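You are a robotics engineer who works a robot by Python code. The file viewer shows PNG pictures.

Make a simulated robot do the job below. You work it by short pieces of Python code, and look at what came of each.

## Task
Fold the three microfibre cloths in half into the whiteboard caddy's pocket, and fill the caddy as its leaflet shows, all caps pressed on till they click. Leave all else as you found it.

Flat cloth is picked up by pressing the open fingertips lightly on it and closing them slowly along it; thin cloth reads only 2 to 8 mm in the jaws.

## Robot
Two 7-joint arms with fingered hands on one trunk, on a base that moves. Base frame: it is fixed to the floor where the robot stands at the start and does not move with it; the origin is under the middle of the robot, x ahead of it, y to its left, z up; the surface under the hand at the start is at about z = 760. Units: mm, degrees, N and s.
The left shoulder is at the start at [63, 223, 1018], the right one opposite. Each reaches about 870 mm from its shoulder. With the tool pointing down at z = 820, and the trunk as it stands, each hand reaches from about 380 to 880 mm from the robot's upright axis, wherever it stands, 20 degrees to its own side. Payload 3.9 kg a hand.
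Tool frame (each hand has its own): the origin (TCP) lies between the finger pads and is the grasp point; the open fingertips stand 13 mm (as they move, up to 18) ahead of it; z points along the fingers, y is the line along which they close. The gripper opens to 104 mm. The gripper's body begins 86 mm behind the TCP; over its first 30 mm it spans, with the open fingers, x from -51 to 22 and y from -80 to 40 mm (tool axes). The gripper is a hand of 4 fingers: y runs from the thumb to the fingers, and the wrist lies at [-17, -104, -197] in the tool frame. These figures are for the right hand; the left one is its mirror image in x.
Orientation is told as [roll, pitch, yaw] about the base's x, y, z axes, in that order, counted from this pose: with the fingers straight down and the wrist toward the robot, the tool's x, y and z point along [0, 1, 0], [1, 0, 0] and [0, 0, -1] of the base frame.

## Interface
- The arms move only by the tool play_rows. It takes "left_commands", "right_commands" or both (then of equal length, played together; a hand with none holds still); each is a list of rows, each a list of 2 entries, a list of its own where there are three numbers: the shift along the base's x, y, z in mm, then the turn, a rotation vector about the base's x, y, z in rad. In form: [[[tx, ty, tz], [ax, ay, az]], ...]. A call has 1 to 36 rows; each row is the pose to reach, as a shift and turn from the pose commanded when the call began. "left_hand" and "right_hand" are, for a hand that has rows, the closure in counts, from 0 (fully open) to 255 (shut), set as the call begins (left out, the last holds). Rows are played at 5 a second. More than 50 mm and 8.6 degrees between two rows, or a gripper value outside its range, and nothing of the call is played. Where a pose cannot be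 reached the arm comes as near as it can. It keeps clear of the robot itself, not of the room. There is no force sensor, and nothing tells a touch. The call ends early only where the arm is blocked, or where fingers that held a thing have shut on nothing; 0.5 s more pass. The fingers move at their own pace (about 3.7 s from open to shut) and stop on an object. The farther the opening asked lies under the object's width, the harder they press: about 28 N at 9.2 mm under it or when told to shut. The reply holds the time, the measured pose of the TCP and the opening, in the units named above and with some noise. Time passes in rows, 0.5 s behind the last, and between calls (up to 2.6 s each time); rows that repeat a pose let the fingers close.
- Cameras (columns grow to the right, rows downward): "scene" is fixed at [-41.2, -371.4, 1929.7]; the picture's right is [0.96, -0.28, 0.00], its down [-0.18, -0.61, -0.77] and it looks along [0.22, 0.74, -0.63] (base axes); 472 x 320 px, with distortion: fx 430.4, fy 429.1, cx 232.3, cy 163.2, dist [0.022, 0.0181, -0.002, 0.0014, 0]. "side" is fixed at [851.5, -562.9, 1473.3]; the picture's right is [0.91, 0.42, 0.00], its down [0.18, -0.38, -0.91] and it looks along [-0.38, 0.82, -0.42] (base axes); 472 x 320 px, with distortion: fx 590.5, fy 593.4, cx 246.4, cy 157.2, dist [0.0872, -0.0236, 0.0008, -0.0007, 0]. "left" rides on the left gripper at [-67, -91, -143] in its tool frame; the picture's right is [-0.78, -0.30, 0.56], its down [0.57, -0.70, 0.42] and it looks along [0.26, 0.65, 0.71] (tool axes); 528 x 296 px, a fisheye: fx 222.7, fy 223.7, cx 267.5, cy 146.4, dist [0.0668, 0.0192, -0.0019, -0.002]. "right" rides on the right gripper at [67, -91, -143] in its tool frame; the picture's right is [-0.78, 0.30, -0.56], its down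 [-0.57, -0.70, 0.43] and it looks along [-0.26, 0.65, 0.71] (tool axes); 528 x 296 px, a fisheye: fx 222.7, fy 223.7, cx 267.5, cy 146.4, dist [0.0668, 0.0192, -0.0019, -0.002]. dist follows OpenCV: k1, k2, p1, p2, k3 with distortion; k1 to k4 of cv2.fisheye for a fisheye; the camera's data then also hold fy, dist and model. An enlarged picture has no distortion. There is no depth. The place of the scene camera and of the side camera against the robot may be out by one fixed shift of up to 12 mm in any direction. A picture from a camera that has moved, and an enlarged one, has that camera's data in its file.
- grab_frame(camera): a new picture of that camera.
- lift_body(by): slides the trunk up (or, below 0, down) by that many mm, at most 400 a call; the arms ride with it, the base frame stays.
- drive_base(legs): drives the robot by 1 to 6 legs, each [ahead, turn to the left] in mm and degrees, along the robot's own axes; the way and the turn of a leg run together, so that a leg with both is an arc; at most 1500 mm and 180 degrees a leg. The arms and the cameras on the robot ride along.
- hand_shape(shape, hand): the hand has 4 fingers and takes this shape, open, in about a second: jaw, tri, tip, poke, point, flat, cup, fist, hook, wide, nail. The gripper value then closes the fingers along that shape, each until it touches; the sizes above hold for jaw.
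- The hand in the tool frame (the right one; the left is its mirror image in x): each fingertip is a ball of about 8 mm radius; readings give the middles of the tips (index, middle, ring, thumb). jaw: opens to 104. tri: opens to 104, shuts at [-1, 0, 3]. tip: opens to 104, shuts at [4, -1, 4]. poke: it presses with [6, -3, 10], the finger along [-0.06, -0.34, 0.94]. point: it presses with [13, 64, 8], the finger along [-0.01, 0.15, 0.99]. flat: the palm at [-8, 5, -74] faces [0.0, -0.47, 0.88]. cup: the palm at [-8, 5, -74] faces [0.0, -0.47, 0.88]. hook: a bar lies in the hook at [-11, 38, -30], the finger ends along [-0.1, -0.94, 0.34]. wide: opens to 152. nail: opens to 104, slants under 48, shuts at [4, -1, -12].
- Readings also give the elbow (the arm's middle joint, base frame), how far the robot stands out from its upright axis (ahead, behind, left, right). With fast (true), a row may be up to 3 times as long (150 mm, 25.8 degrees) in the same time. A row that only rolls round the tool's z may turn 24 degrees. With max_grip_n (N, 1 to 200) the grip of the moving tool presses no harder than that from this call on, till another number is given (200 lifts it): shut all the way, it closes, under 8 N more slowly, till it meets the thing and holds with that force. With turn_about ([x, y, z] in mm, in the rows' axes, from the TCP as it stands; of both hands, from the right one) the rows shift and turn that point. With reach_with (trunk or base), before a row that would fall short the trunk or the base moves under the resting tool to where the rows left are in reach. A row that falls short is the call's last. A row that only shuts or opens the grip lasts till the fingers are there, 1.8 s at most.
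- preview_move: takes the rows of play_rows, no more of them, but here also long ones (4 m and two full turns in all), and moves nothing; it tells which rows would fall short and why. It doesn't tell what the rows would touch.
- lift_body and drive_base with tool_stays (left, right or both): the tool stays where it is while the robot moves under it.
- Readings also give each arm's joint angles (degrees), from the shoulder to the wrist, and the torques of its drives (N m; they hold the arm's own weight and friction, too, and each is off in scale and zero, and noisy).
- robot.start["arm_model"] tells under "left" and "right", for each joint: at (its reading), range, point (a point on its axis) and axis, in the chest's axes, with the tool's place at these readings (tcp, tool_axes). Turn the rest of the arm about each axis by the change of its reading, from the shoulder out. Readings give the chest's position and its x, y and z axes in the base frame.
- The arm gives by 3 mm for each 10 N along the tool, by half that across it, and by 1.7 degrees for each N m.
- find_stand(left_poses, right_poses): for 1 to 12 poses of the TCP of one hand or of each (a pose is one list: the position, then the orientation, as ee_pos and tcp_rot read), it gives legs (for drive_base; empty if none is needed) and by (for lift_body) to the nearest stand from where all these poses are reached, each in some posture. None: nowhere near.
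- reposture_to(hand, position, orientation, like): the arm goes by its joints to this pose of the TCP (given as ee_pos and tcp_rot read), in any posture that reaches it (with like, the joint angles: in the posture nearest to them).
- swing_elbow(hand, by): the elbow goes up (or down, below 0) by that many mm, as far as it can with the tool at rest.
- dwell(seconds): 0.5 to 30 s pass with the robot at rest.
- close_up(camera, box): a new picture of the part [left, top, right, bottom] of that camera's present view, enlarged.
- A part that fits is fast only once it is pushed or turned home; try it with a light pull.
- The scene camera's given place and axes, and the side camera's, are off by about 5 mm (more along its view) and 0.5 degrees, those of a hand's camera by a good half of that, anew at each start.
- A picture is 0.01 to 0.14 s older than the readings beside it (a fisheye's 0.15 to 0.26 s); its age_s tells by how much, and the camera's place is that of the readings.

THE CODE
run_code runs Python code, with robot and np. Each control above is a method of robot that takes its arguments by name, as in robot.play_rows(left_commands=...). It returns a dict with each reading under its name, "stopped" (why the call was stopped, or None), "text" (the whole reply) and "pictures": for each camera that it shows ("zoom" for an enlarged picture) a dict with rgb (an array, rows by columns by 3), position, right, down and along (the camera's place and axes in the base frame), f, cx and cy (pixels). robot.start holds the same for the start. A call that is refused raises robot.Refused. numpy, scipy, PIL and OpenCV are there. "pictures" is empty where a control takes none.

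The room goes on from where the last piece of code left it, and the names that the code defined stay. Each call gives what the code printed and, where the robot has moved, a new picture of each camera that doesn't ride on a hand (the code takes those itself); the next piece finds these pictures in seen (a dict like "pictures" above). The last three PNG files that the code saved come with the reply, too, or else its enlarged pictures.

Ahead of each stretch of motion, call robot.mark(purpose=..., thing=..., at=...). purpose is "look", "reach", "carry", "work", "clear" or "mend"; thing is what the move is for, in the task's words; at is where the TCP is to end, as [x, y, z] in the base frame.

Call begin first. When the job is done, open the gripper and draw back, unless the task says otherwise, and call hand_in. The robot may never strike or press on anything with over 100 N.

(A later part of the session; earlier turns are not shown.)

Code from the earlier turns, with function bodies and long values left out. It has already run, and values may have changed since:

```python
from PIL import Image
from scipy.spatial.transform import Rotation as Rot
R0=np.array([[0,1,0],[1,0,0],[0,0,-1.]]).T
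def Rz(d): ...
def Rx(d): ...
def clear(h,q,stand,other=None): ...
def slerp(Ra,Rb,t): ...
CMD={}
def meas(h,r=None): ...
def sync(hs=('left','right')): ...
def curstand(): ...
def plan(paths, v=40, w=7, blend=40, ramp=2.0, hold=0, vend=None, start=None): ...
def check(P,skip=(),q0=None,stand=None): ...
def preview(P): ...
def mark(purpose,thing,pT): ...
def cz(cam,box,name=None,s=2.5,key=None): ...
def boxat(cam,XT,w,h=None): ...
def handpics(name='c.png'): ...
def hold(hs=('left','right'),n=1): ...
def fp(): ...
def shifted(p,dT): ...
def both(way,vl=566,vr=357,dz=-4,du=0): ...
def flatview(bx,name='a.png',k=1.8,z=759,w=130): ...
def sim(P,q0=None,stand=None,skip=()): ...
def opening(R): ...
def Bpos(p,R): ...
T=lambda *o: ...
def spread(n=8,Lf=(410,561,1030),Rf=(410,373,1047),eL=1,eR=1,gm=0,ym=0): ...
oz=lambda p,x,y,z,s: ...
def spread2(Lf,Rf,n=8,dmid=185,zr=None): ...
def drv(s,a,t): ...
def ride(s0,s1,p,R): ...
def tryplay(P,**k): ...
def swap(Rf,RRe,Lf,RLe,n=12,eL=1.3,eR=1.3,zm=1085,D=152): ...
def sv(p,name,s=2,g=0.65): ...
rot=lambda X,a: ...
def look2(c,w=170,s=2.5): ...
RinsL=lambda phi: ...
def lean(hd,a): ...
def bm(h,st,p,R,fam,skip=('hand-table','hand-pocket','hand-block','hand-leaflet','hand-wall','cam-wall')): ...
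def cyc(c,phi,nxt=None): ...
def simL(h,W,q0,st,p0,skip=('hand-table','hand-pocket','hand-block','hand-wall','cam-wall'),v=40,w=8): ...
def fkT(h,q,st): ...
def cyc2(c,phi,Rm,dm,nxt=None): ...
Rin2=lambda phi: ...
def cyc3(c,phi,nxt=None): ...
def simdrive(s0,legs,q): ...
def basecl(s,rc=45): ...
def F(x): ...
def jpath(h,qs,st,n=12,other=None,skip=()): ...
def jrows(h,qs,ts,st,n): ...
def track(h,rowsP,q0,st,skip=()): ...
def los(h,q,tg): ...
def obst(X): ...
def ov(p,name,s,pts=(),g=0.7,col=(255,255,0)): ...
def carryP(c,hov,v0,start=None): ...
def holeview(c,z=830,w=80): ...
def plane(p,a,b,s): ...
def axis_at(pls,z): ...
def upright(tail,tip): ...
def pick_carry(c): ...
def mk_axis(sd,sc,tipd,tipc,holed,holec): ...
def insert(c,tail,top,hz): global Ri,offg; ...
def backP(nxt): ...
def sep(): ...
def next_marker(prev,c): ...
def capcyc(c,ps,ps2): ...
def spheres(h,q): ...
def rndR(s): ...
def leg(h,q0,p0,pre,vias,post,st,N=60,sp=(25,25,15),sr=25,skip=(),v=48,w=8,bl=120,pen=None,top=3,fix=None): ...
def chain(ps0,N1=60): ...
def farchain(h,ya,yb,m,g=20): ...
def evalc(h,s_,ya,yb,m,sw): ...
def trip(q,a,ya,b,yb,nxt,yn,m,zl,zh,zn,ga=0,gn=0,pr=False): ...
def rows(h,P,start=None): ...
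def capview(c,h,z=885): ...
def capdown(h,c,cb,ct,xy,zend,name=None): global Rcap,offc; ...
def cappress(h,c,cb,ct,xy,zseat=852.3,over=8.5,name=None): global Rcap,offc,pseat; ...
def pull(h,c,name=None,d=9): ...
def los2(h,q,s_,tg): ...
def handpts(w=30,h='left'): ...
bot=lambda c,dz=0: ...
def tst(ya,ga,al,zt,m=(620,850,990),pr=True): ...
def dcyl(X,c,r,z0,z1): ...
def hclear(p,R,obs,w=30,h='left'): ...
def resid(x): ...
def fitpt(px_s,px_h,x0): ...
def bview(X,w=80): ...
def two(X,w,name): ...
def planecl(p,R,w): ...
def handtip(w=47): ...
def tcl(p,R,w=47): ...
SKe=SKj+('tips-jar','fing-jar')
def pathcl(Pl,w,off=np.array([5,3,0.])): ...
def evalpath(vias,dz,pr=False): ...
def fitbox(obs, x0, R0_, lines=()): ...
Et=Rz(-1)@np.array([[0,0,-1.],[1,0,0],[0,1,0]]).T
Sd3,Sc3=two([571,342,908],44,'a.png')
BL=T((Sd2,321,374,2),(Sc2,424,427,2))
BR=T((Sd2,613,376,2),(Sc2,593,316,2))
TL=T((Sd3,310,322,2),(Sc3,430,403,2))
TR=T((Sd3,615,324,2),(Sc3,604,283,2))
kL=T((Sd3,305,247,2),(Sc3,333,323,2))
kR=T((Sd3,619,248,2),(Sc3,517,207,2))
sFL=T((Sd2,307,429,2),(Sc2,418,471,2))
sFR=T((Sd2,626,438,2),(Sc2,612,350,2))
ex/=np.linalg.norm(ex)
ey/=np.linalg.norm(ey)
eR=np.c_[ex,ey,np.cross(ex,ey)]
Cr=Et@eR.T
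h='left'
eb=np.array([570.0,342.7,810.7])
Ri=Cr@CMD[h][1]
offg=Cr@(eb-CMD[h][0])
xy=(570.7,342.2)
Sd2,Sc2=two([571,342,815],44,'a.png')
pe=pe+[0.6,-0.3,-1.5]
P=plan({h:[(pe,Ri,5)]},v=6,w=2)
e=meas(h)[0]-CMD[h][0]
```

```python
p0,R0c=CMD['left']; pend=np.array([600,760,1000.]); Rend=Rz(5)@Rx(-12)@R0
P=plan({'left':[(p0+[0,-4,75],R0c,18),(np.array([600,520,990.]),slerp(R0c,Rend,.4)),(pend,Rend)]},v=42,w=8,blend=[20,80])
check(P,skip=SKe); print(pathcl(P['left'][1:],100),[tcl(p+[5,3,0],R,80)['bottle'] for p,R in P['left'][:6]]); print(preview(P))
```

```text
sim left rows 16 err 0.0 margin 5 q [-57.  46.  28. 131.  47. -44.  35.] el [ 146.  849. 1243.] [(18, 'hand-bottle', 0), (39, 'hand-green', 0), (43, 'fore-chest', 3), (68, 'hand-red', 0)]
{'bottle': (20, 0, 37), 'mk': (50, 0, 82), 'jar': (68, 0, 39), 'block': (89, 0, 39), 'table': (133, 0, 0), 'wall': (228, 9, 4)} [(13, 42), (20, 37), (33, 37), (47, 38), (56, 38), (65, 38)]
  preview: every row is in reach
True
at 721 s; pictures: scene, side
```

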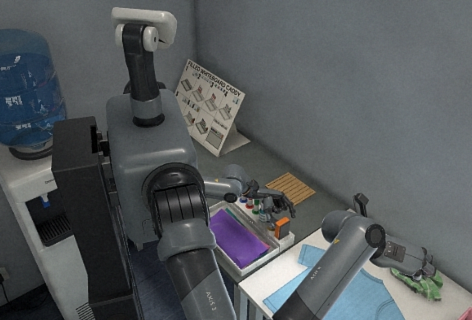

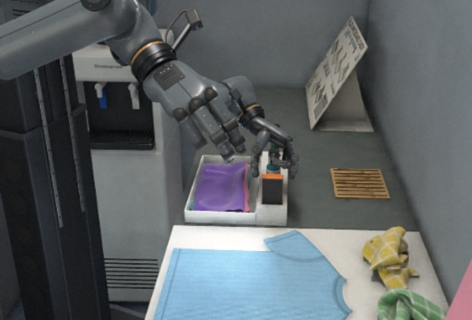

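```python
pend=np.array([680,700,985.]); Rend=Rz(15)@Rx(-15)@R0
P=plan({'left':[(p0+[0,-4,75],R0c,18),(np.array([630,500,980.]),slerp(R0c,Rend,.4)),(pend,Rend)]},v=42,w=8,blend=[20,80])
q=check(P,skip=SKe); print(clear('left',q['left'],curstand())[:4])
P['right']=[CMD['right']]*len(P['left'])
mark('clear','eraser',pend); tryplay(P,lh=0,rh=0)
Sd=cz('side',boxat('side',[520,460,820],150,150)); Sc=cz('scene',boxat('scene',[500,460,810],130,130)); ov(Sd,'a.png',2.2,g=.85); ov(Sc,'b.png',2.2,g=.85)
handpics('c.png')
```

```text
sim left rows 15 err 0.0 margin 11 q [-32.  42.  14. 124.  29. -57.  51.] el [ 221.  816. 1155.] [(17, 'hand-bottle', 0), (38, 'hand-green', 0), (43, 'fore-chest', 3), (68, 'hand-red', 0)]
[(131, 'elbow-jug'), (144, 'fing-leaflet'), (148, 'elbow-disp'), (154, 'tips-black')]
t 724.6 stopped: None stand [ 114.2  414.1  -22.6 1338.6]
  NOTE ["left joints allow a turn about the tool's z of: [220.0, -120.0]", "right joints allow a turn about the tool's z of: [330.0, -50.0]"]
  left [679.6 700.5 985.8] rpy [-15.4  -0.2  14.9] err [-0.4  0.5  0.8] 0.5 w 101.8 q [-33.  42.  15. 124.  29. -56.  51.] el [ 219.  817. 1156.] [(130, 'elbow-jug'), (145, 'fing-leaflet')]
  right [ 504.8 -102.9 1140.7] rpy [ 27.6 -13.  -69.8] err [ 0.3 -0.1 -0.7] 0.1 w 94.2 q [   1.   60.    7.  125. -153.   73. -100.] el [  26.  -63. 1196.] [(239, 'wrist-chest'), (321, 'up-oup')]
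at 725 s; pictures: scene, side, a.png, b.png, c.png
```

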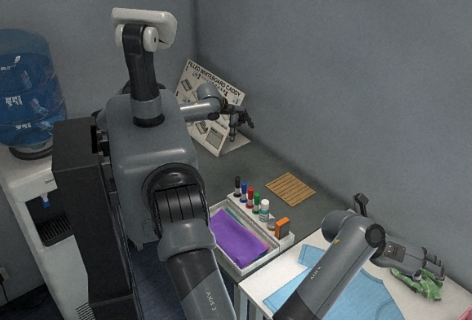

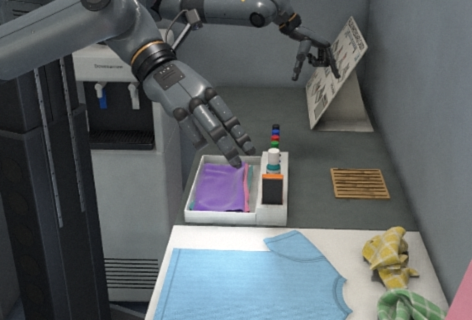

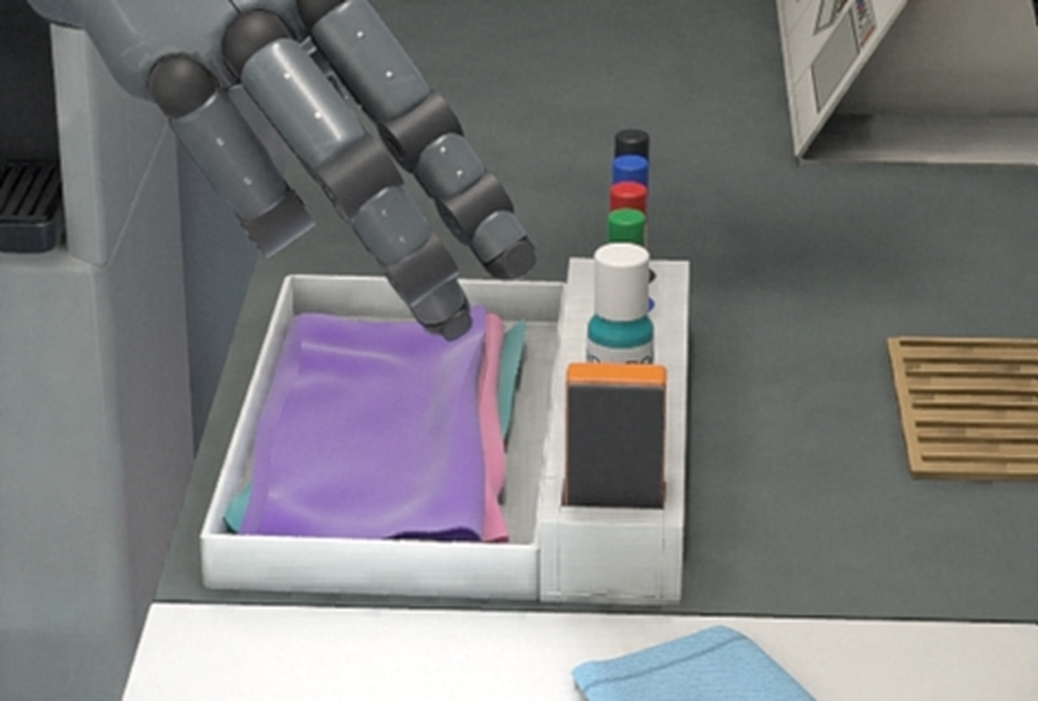

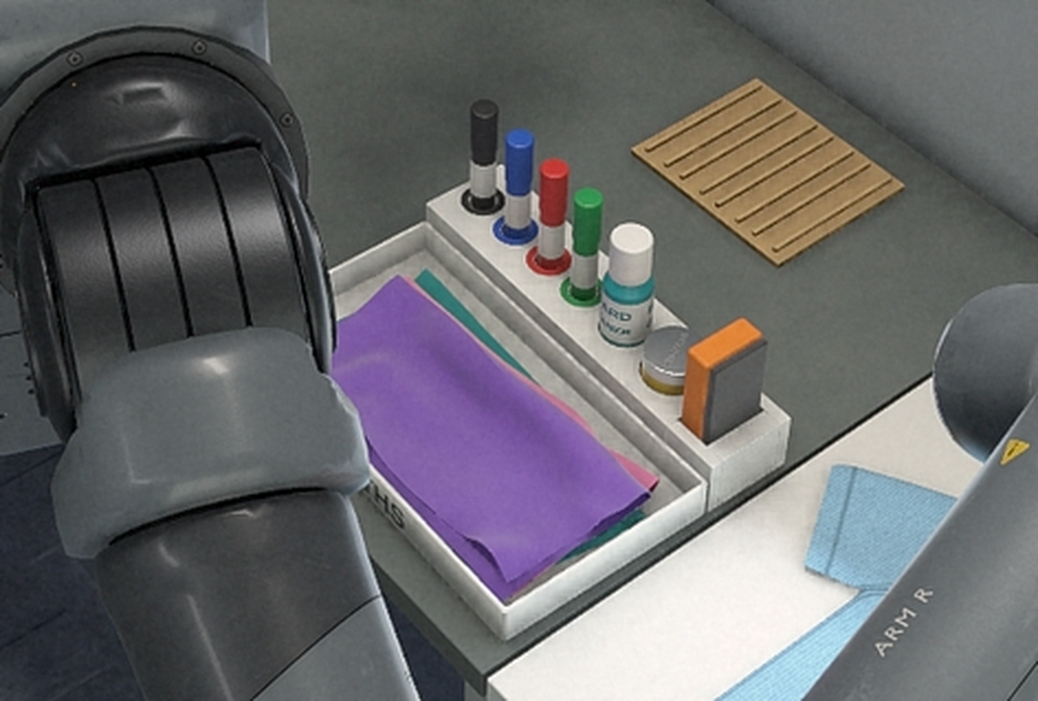

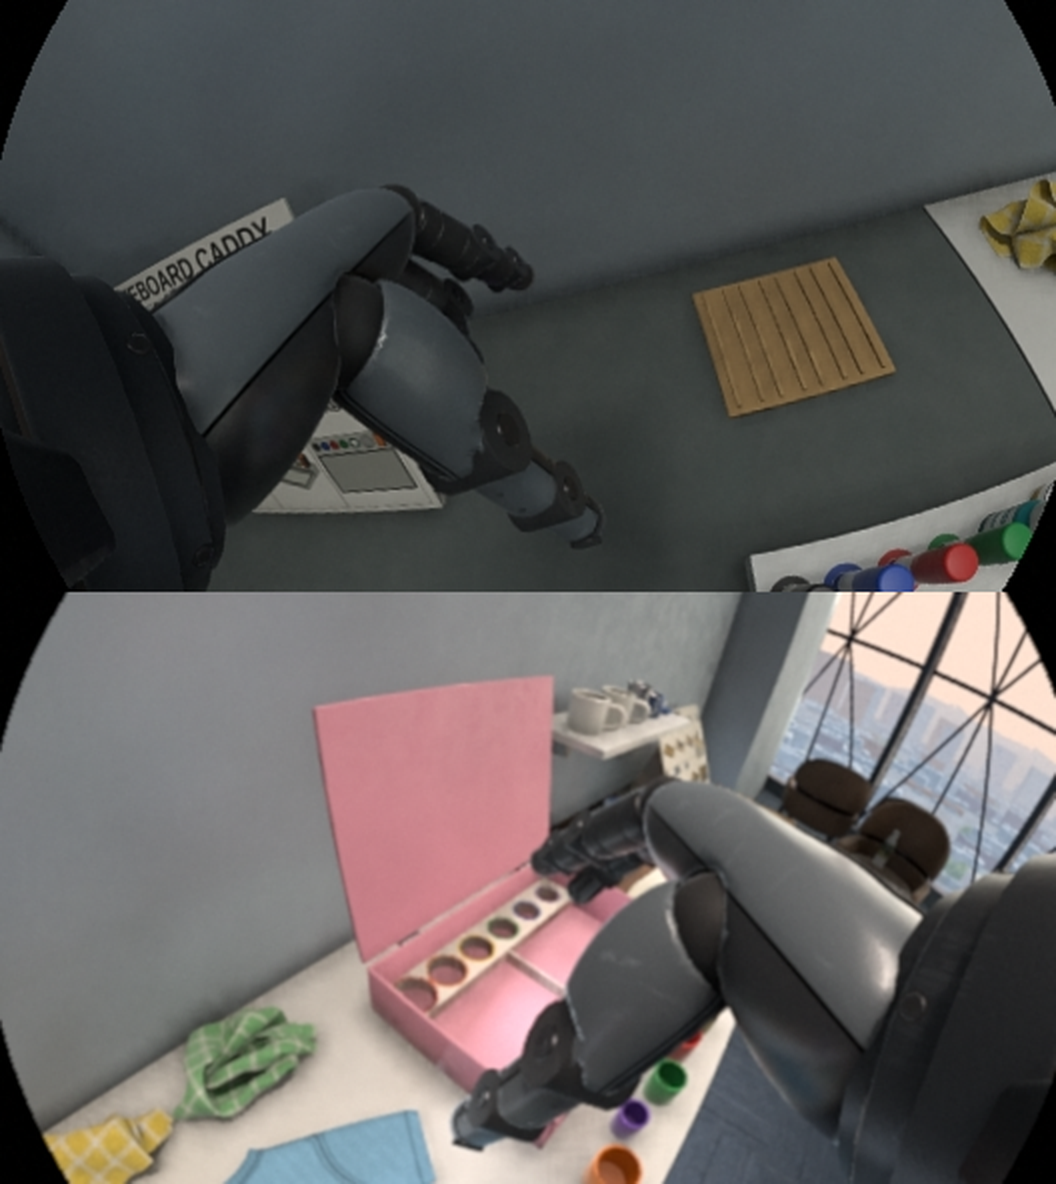

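```python
Sd1,Sc1=two([574,470,860],100,'a.png')
Lf=cz('left',[230,190,470,270]) if False else cz('left',[125,200,235,265]); ov(Lf,'b.png',1.8,g=.6)
a=robot.start['pictures']; n1=robot.grab_frame(camera='scene')['pictures']['scene']['rgb']; n2=robot.grab_frame(camera='side')['pictures']['side']['rgb']
Image.fromarray(np.vstack([np.hstack([a['scene']['rgb'],n1]),np.hstack([a['side']['rgb'],n2])])).resize((1416,960),Image.LANCZOS).save('c.png')
```

```text
at 729 s; pictures: a.png, b.png, c.png
```

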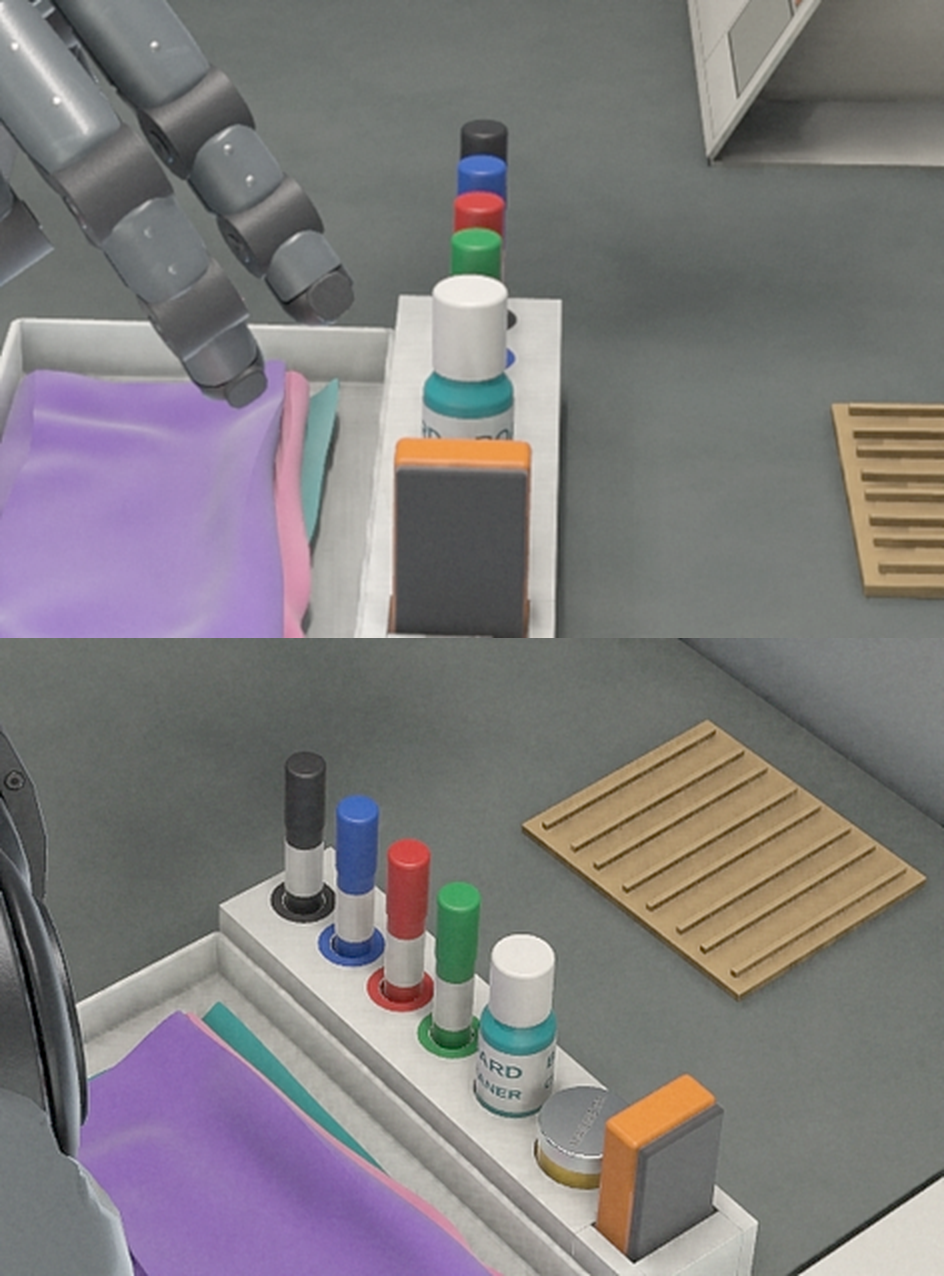

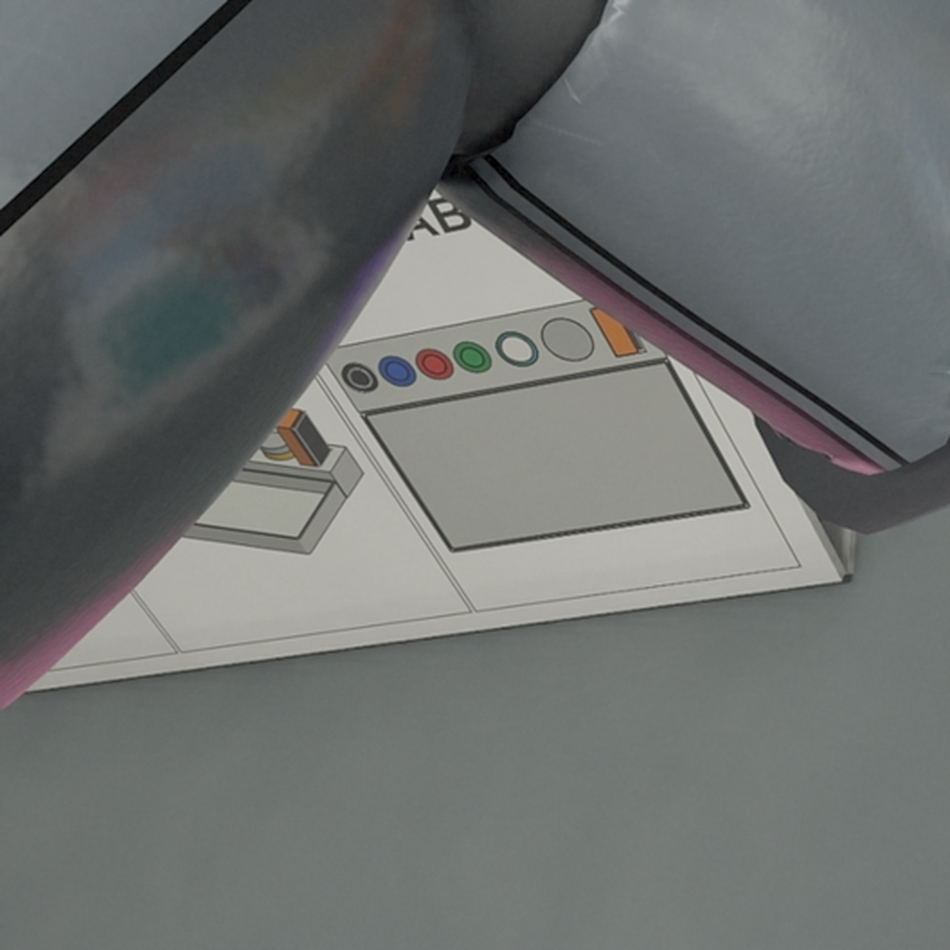

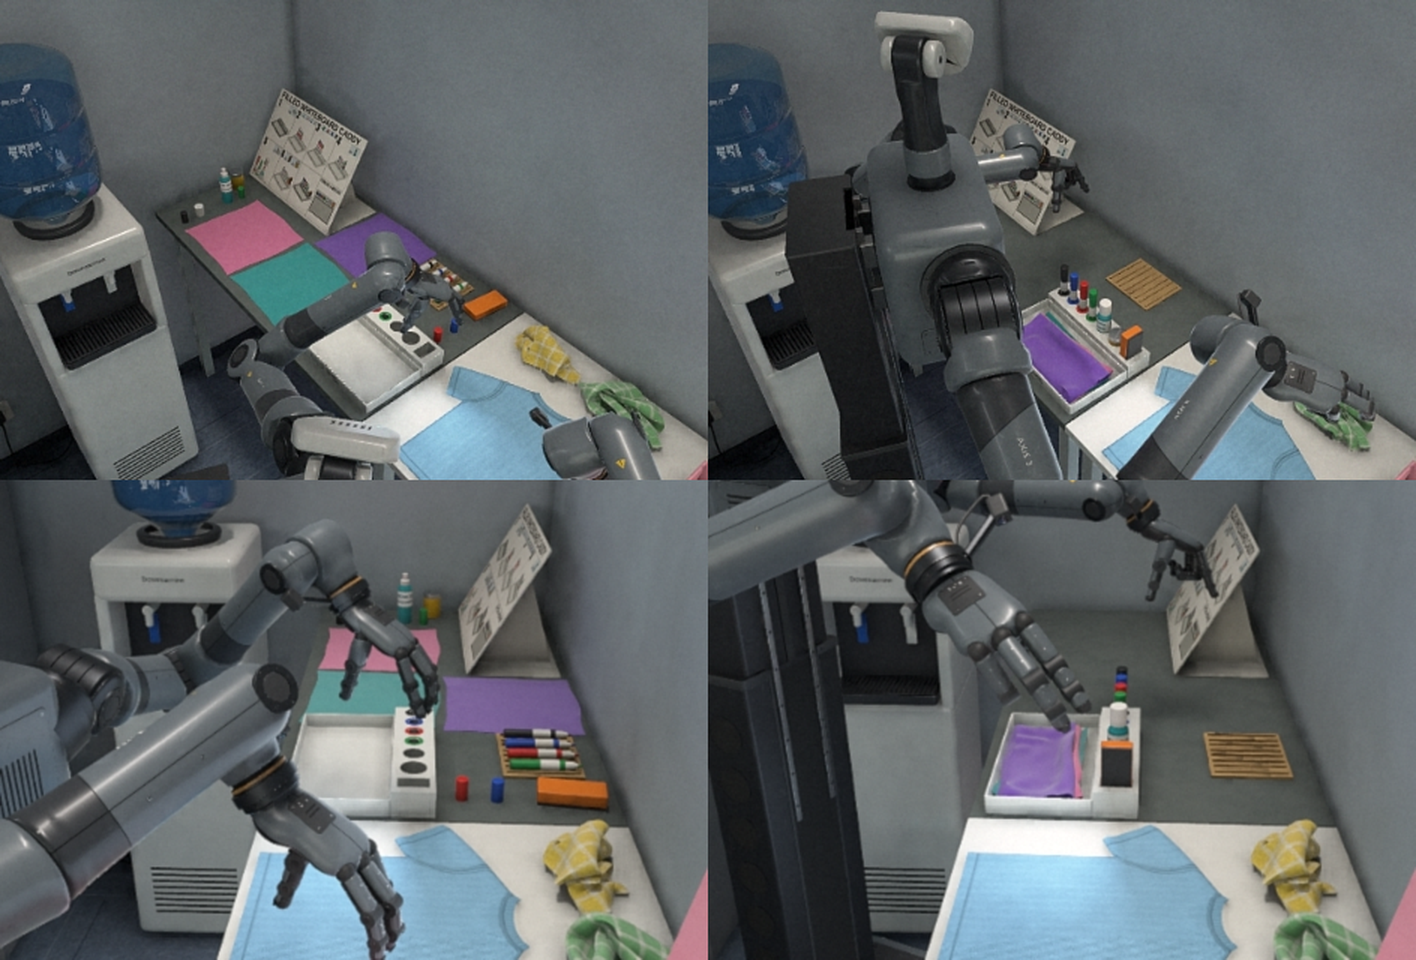

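```python
for n_,a_,b_ in(('black',(484,128),(305,764)),('blue',(482,163),(358,808)),('red',(480,200),(409,852)),('green',(477,237),(459,895)),('white',(470,291),(523,956)),('eraser back-right top',(531,441),(689,1073))):
    print(n_,T((Sd1,*a_,2),(Sc1,b_[0],b_[1]-638,2)))
```

```text
black (array([577.3, 593.5, 888.3]), [0.0, 0.0])
blue (array([576.5, 554. , 889.2]), [0.2, 0.2])
red (array([575.9, 517.1, 889. ]), [0.3, 0.3])
green (array([575. , 481.9, 888.9]), [0.2, 0.2])
white (array([572.8, 436.7, 887.1]), [0.1, 0.1])
eraser back-right top (array([595.2, 353.8, 867.3]), [0.2, 0.2])
at 729 s; pictures: none, as the robot has not moved
```

Request:
hand_in()

```text
Handed in.
```

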